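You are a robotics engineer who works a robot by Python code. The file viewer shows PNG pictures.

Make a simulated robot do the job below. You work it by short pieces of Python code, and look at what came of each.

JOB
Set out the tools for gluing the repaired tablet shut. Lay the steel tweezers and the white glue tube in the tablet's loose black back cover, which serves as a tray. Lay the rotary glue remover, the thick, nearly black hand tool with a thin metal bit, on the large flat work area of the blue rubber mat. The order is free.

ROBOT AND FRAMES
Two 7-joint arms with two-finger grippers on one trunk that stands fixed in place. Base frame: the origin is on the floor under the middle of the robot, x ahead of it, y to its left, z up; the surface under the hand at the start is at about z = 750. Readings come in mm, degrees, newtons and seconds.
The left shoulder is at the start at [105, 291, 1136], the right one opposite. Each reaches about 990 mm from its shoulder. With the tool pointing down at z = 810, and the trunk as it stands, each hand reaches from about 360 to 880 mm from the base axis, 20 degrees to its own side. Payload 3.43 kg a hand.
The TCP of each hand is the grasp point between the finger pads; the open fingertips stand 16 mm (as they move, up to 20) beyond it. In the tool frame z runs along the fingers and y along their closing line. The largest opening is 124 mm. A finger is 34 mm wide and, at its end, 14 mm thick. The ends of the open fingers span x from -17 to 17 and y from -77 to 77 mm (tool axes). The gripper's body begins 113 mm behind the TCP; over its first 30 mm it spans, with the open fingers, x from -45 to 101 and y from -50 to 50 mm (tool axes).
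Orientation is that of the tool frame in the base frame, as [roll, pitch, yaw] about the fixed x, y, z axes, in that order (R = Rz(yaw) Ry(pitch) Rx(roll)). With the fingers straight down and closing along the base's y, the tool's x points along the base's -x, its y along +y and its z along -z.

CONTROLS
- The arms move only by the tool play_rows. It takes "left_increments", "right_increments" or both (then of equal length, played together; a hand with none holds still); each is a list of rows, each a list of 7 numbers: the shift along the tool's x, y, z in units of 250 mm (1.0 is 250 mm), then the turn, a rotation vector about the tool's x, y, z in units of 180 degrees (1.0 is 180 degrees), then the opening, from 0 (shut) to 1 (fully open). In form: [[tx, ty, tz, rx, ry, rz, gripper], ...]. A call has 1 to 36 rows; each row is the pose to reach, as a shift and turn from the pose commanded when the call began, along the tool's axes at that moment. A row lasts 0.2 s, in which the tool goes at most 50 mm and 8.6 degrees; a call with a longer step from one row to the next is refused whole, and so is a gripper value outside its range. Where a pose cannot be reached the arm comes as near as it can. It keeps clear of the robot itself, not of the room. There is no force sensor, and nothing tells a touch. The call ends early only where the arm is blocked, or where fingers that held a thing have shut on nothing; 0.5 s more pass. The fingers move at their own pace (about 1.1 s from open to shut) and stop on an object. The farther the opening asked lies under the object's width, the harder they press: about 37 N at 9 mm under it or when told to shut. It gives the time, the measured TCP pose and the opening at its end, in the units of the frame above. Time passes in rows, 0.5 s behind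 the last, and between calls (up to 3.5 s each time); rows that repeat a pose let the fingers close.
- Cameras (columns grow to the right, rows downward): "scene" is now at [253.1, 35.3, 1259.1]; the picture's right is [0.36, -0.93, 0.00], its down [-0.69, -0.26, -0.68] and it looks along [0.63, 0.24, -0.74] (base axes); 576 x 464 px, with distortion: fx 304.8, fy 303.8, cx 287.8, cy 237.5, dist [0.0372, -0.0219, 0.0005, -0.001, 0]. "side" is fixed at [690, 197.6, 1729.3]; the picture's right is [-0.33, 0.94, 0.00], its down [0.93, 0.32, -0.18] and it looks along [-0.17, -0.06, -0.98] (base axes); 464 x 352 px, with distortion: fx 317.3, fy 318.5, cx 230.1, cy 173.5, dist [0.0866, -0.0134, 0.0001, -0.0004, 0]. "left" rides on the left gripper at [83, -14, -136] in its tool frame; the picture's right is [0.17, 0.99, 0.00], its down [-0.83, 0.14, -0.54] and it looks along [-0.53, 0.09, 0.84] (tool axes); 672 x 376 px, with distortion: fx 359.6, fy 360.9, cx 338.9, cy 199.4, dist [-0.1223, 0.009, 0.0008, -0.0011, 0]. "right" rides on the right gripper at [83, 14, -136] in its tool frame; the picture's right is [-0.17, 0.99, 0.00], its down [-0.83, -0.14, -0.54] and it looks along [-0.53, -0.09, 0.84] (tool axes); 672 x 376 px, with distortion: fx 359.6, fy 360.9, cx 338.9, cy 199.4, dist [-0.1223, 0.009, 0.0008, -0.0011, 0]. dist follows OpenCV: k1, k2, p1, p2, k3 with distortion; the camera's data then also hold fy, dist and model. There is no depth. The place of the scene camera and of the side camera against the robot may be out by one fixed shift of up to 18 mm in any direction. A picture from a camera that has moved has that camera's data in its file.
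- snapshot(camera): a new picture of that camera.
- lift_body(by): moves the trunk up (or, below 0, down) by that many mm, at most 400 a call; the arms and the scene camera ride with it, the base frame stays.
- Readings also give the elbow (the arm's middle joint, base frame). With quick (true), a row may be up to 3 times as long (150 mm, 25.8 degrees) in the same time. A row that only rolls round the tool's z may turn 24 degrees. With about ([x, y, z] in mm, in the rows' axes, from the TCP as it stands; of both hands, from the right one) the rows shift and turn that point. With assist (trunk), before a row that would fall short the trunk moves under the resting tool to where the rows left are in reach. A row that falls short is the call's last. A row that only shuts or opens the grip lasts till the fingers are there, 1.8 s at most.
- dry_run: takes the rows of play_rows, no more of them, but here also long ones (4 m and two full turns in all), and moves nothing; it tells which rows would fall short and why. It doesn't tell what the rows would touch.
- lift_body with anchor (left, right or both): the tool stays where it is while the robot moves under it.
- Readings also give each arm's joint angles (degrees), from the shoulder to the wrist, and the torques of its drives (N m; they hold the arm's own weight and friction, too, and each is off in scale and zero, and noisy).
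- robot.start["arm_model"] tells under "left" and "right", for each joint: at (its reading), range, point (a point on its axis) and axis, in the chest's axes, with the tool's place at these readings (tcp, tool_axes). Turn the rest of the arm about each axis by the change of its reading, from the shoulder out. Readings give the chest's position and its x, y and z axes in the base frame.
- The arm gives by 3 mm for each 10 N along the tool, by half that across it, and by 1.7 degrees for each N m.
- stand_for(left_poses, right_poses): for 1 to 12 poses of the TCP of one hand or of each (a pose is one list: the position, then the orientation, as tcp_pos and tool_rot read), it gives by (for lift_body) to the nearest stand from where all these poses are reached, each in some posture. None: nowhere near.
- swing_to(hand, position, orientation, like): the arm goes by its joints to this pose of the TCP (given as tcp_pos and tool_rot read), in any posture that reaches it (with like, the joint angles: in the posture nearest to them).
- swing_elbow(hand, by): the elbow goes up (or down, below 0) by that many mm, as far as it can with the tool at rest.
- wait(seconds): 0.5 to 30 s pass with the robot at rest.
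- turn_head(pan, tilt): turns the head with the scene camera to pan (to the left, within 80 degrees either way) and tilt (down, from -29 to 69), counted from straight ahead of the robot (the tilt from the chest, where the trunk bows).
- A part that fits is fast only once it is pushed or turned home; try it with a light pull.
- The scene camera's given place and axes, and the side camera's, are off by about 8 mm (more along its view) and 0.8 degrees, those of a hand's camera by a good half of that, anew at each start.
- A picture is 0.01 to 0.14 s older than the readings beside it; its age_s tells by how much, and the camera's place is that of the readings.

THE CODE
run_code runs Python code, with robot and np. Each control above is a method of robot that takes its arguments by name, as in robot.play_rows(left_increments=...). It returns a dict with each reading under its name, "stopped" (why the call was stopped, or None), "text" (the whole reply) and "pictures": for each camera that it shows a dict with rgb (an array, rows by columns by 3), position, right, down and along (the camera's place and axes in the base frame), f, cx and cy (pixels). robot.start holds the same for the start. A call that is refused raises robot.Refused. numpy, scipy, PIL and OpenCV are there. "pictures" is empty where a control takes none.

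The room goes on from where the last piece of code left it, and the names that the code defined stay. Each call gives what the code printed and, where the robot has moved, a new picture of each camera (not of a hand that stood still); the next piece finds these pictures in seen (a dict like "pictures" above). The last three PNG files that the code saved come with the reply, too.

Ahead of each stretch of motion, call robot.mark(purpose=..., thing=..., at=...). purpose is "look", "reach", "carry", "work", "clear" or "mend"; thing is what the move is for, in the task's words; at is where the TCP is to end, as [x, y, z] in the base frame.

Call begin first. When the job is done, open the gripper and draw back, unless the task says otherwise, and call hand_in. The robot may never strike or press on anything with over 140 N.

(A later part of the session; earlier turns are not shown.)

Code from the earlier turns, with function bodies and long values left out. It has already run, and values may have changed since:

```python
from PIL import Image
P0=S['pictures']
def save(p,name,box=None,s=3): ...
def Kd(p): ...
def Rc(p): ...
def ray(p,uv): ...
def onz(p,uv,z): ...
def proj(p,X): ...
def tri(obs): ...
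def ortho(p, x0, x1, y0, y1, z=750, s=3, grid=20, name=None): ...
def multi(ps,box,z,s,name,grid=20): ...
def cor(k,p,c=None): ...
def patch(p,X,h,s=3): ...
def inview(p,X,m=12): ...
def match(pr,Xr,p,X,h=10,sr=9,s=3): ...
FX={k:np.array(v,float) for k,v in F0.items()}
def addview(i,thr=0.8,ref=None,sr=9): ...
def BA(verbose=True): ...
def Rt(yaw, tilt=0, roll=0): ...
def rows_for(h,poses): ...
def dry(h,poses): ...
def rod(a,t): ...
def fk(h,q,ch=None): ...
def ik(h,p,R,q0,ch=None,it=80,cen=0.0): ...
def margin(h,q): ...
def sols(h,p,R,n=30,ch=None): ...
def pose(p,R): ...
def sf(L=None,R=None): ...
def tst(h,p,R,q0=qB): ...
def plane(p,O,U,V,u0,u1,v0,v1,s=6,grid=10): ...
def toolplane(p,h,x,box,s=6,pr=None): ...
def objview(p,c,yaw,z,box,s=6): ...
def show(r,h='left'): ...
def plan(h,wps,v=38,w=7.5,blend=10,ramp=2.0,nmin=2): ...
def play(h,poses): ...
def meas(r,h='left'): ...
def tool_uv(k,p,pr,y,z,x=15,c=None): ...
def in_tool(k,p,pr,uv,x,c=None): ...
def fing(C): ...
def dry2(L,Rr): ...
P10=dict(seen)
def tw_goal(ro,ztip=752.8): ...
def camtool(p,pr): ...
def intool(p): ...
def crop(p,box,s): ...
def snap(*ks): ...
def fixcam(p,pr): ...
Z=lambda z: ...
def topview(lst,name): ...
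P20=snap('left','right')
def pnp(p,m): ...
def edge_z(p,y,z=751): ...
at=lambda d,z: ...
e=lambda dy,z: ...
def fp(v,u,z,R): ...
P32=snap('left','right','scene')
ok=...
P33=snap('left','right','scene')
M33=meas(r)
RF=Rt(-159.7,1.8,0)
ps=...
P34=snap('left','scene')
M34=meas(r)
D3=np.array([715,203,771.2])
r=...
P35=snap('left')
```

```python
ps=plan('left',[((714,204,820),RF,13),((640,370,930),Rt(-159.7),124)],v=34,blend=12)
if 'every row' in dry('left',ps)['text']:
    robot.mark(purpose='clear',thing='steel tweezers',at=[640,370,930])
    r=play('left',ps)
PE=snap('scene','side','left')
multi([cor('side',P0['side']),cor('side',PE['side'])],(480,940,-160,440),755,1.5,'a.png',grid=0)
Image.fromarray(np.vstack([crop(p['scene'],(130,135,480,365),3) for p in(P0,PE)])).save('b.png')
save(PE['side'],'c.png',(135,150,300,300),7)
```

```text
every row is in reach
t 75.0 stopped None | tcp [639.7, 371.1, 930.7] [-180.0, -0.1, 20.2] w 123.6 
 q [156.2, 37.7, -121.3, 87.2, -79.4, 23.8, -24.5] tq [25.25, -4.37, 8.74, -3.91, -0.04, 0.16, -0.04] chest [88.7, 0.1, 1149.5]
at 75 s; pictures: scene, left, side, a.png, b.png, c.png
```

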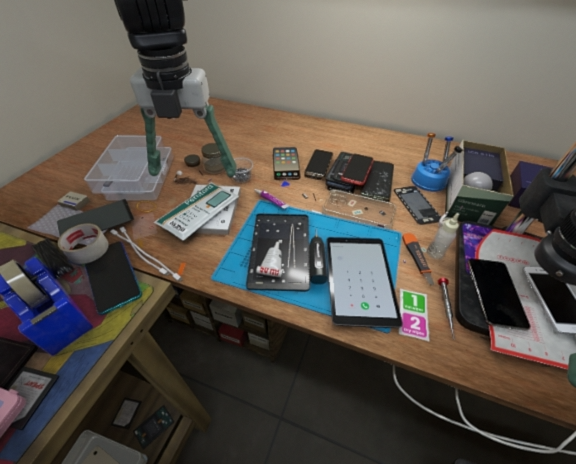

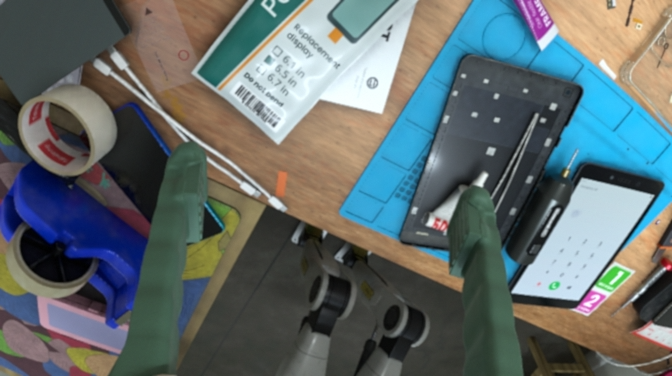

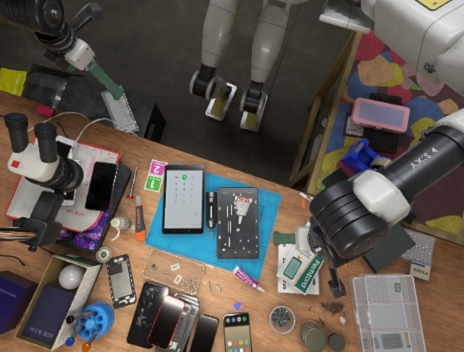

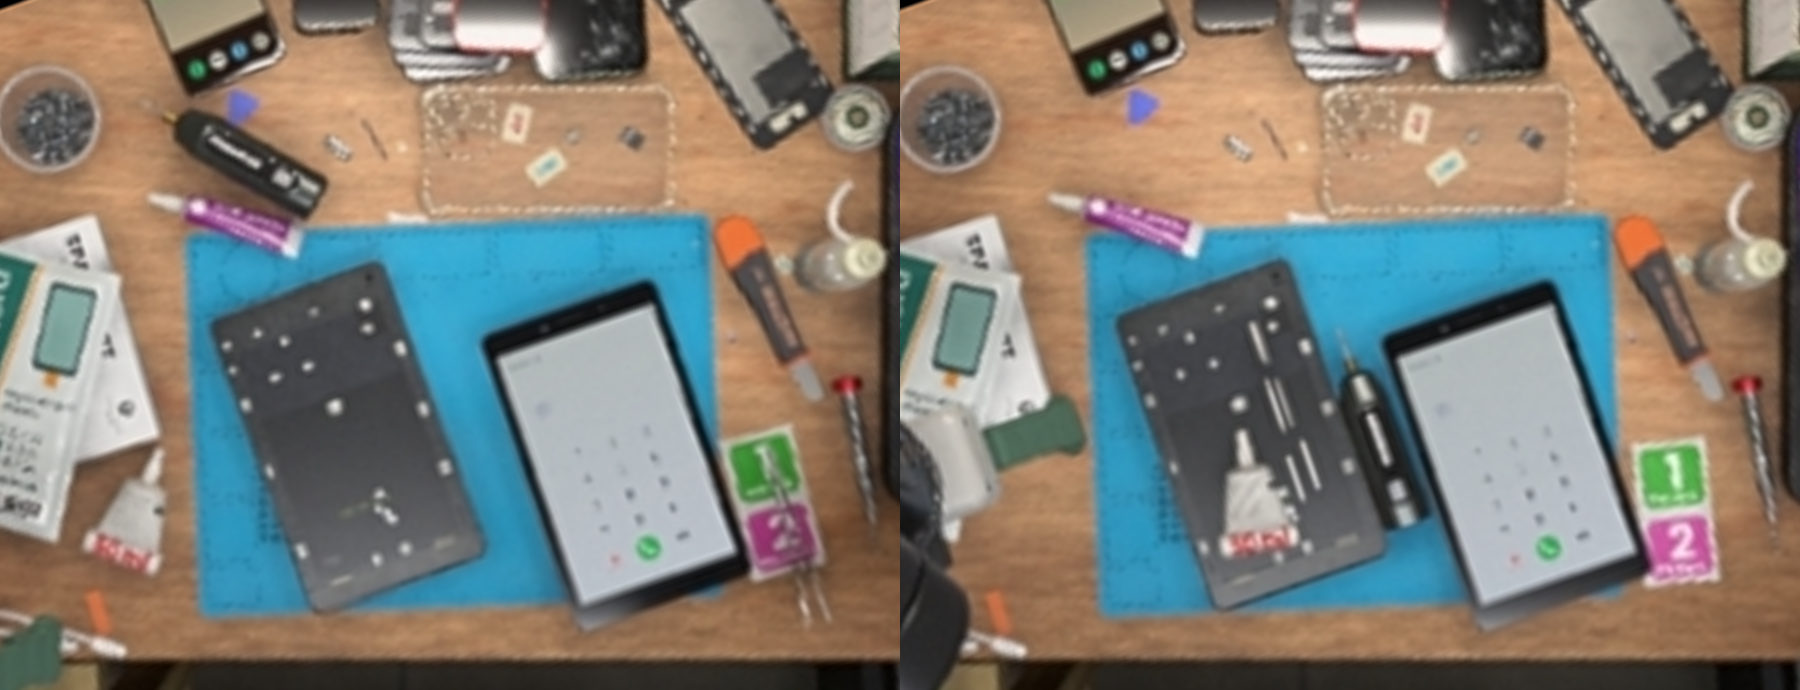

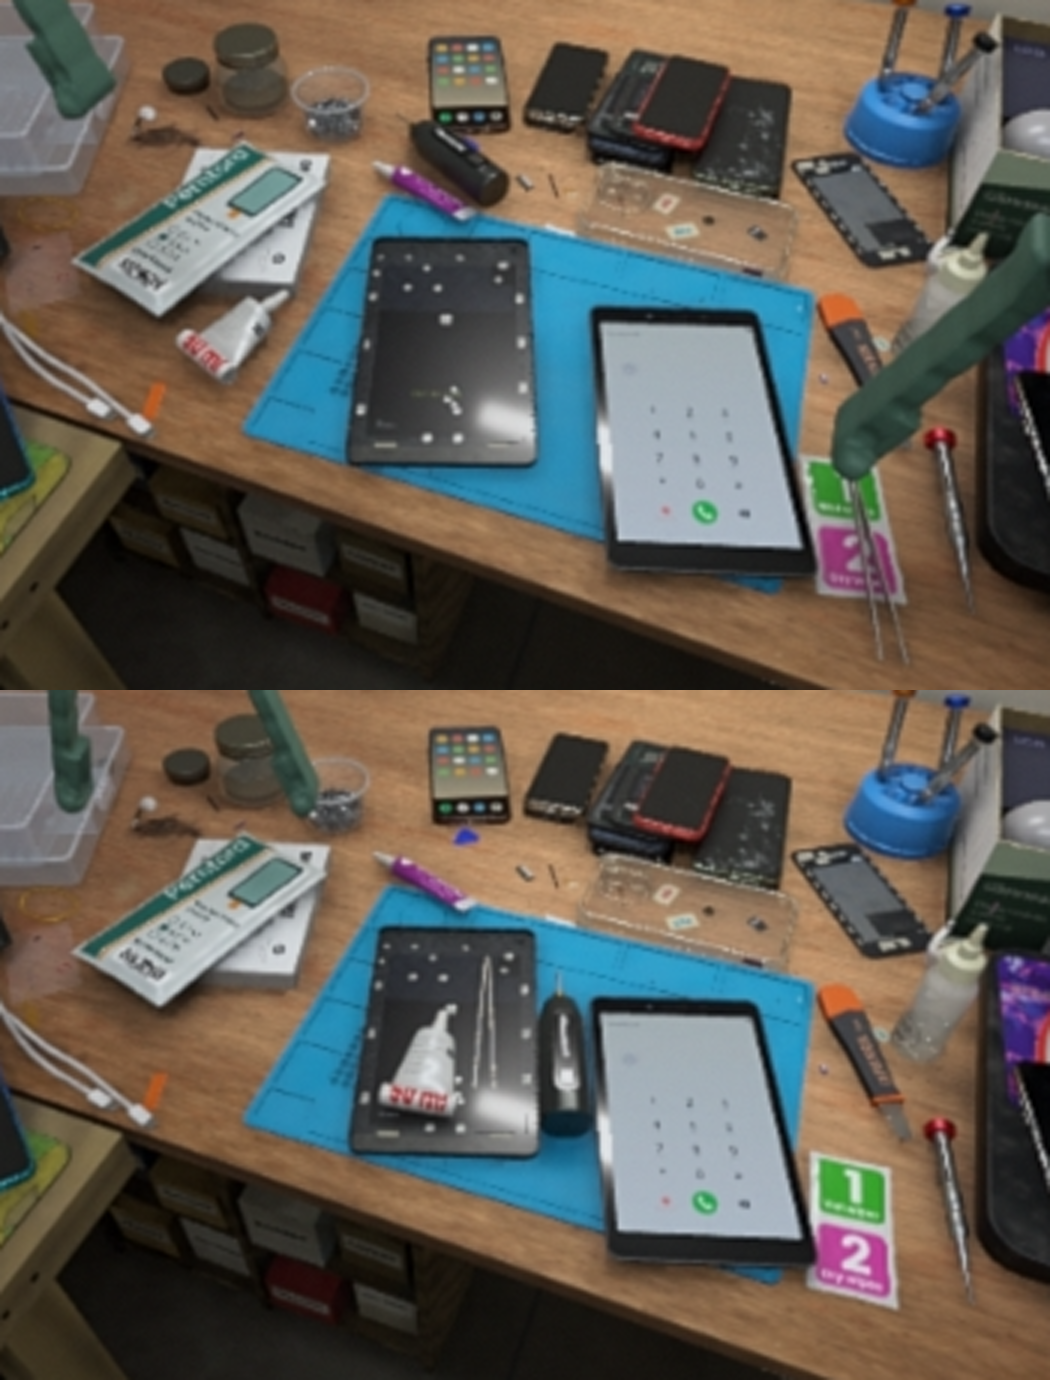

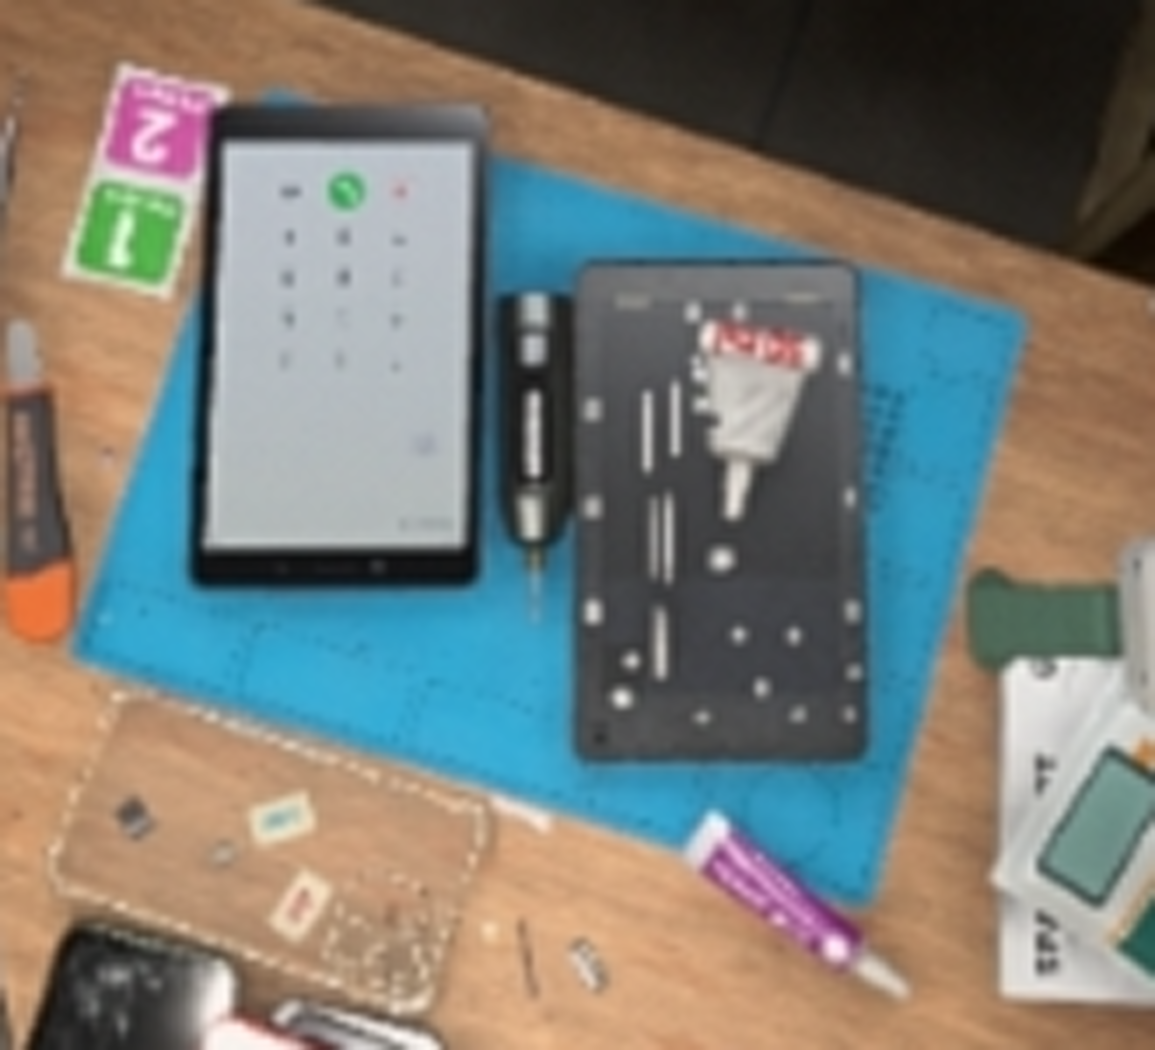

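```python
Image.fromarray(np.hstack([objview(cor(k,p),(650,120),20,z,(-45,45,-110,100),4.5) for k,p,z in(('scene',P10['scene'],764),('scene',PE['scene'],764),('side',P20 and PE['side'],765))])).save('a.png')
save(PE['left'],'b.png',(470,110,640,300),6)
for n in('c2','c11','c14','call','s2'):
    uv,s_=match(cor('scene',P0['scene']),FX[n],cor('scene',PE['scene']),FX[n]); print(n,(onz(cor('scene',PE['scene']),uv,FX[n][2])-FX[n]).round(1),round(s_,2))
```

```text
c2 [ 1.4 -4.   0. ] 0.99
c11 [ 3.  -2.7  0. ] 0.98
c14 [ 1.5 -0.3  0. ] 0.97
call [-0.1  0.2  0. ] 1.0
s2 [0.2 0.4 0. ] 1.0
at 75 s; pictures: a.png, b.png
```

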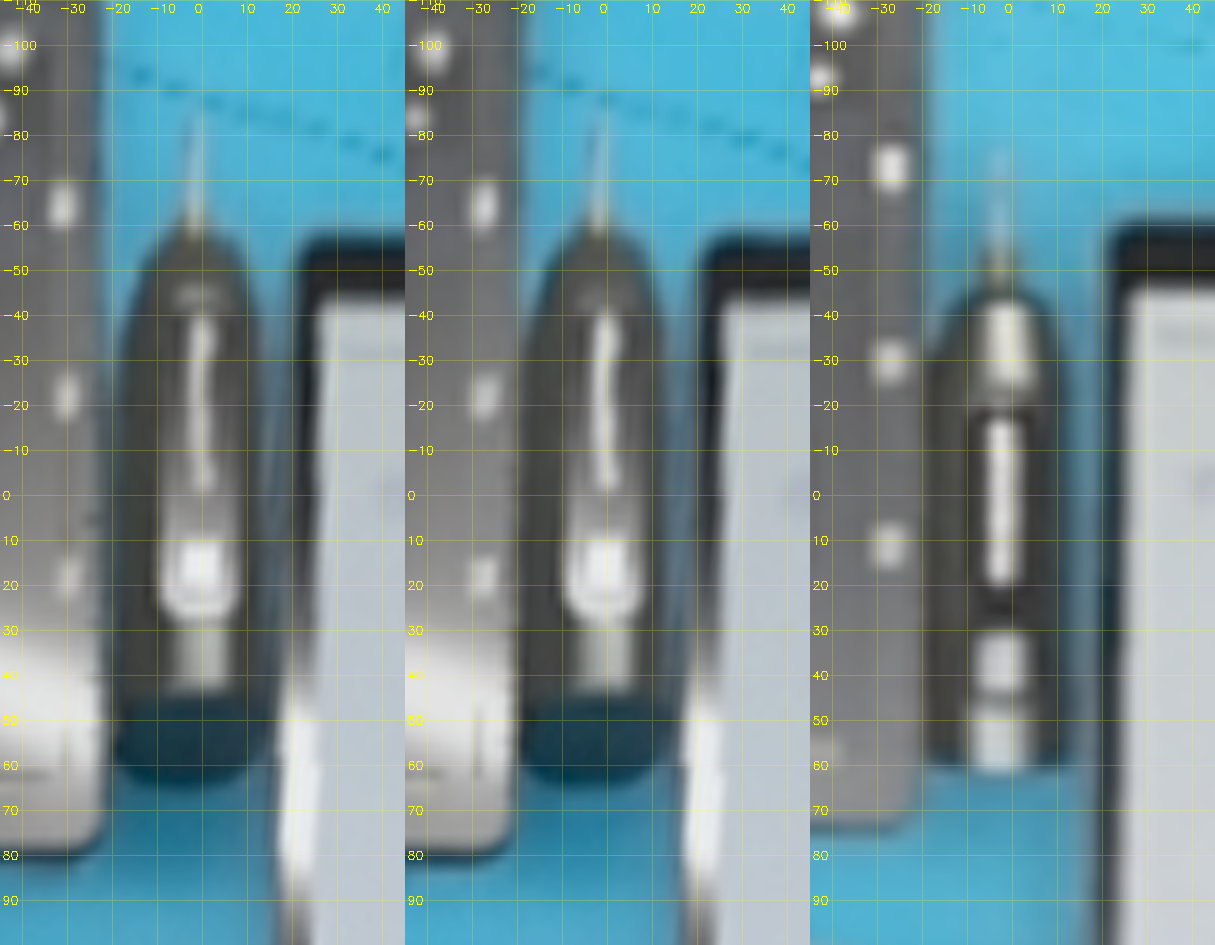

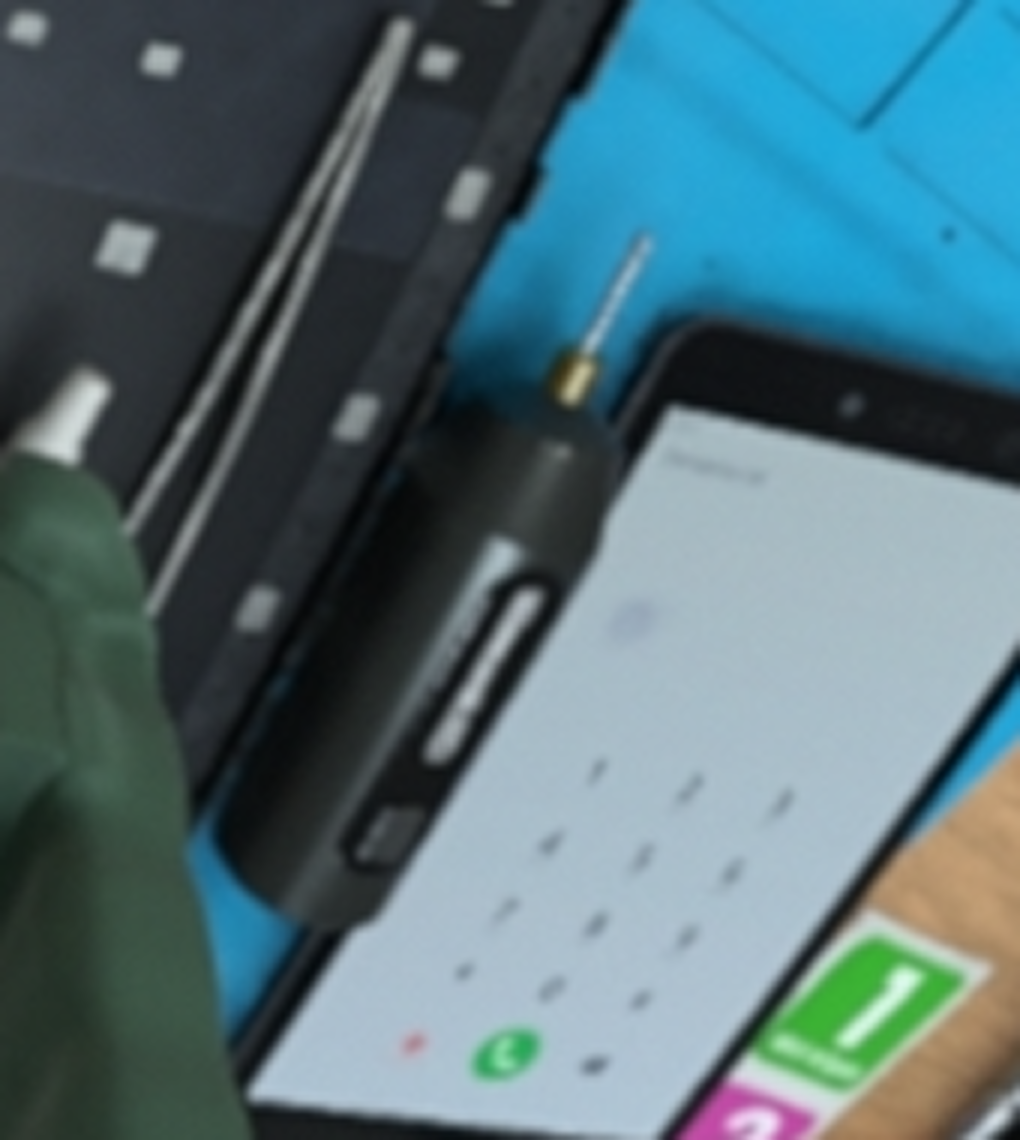

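Request:
hand_in()

```text
Handed in.
```

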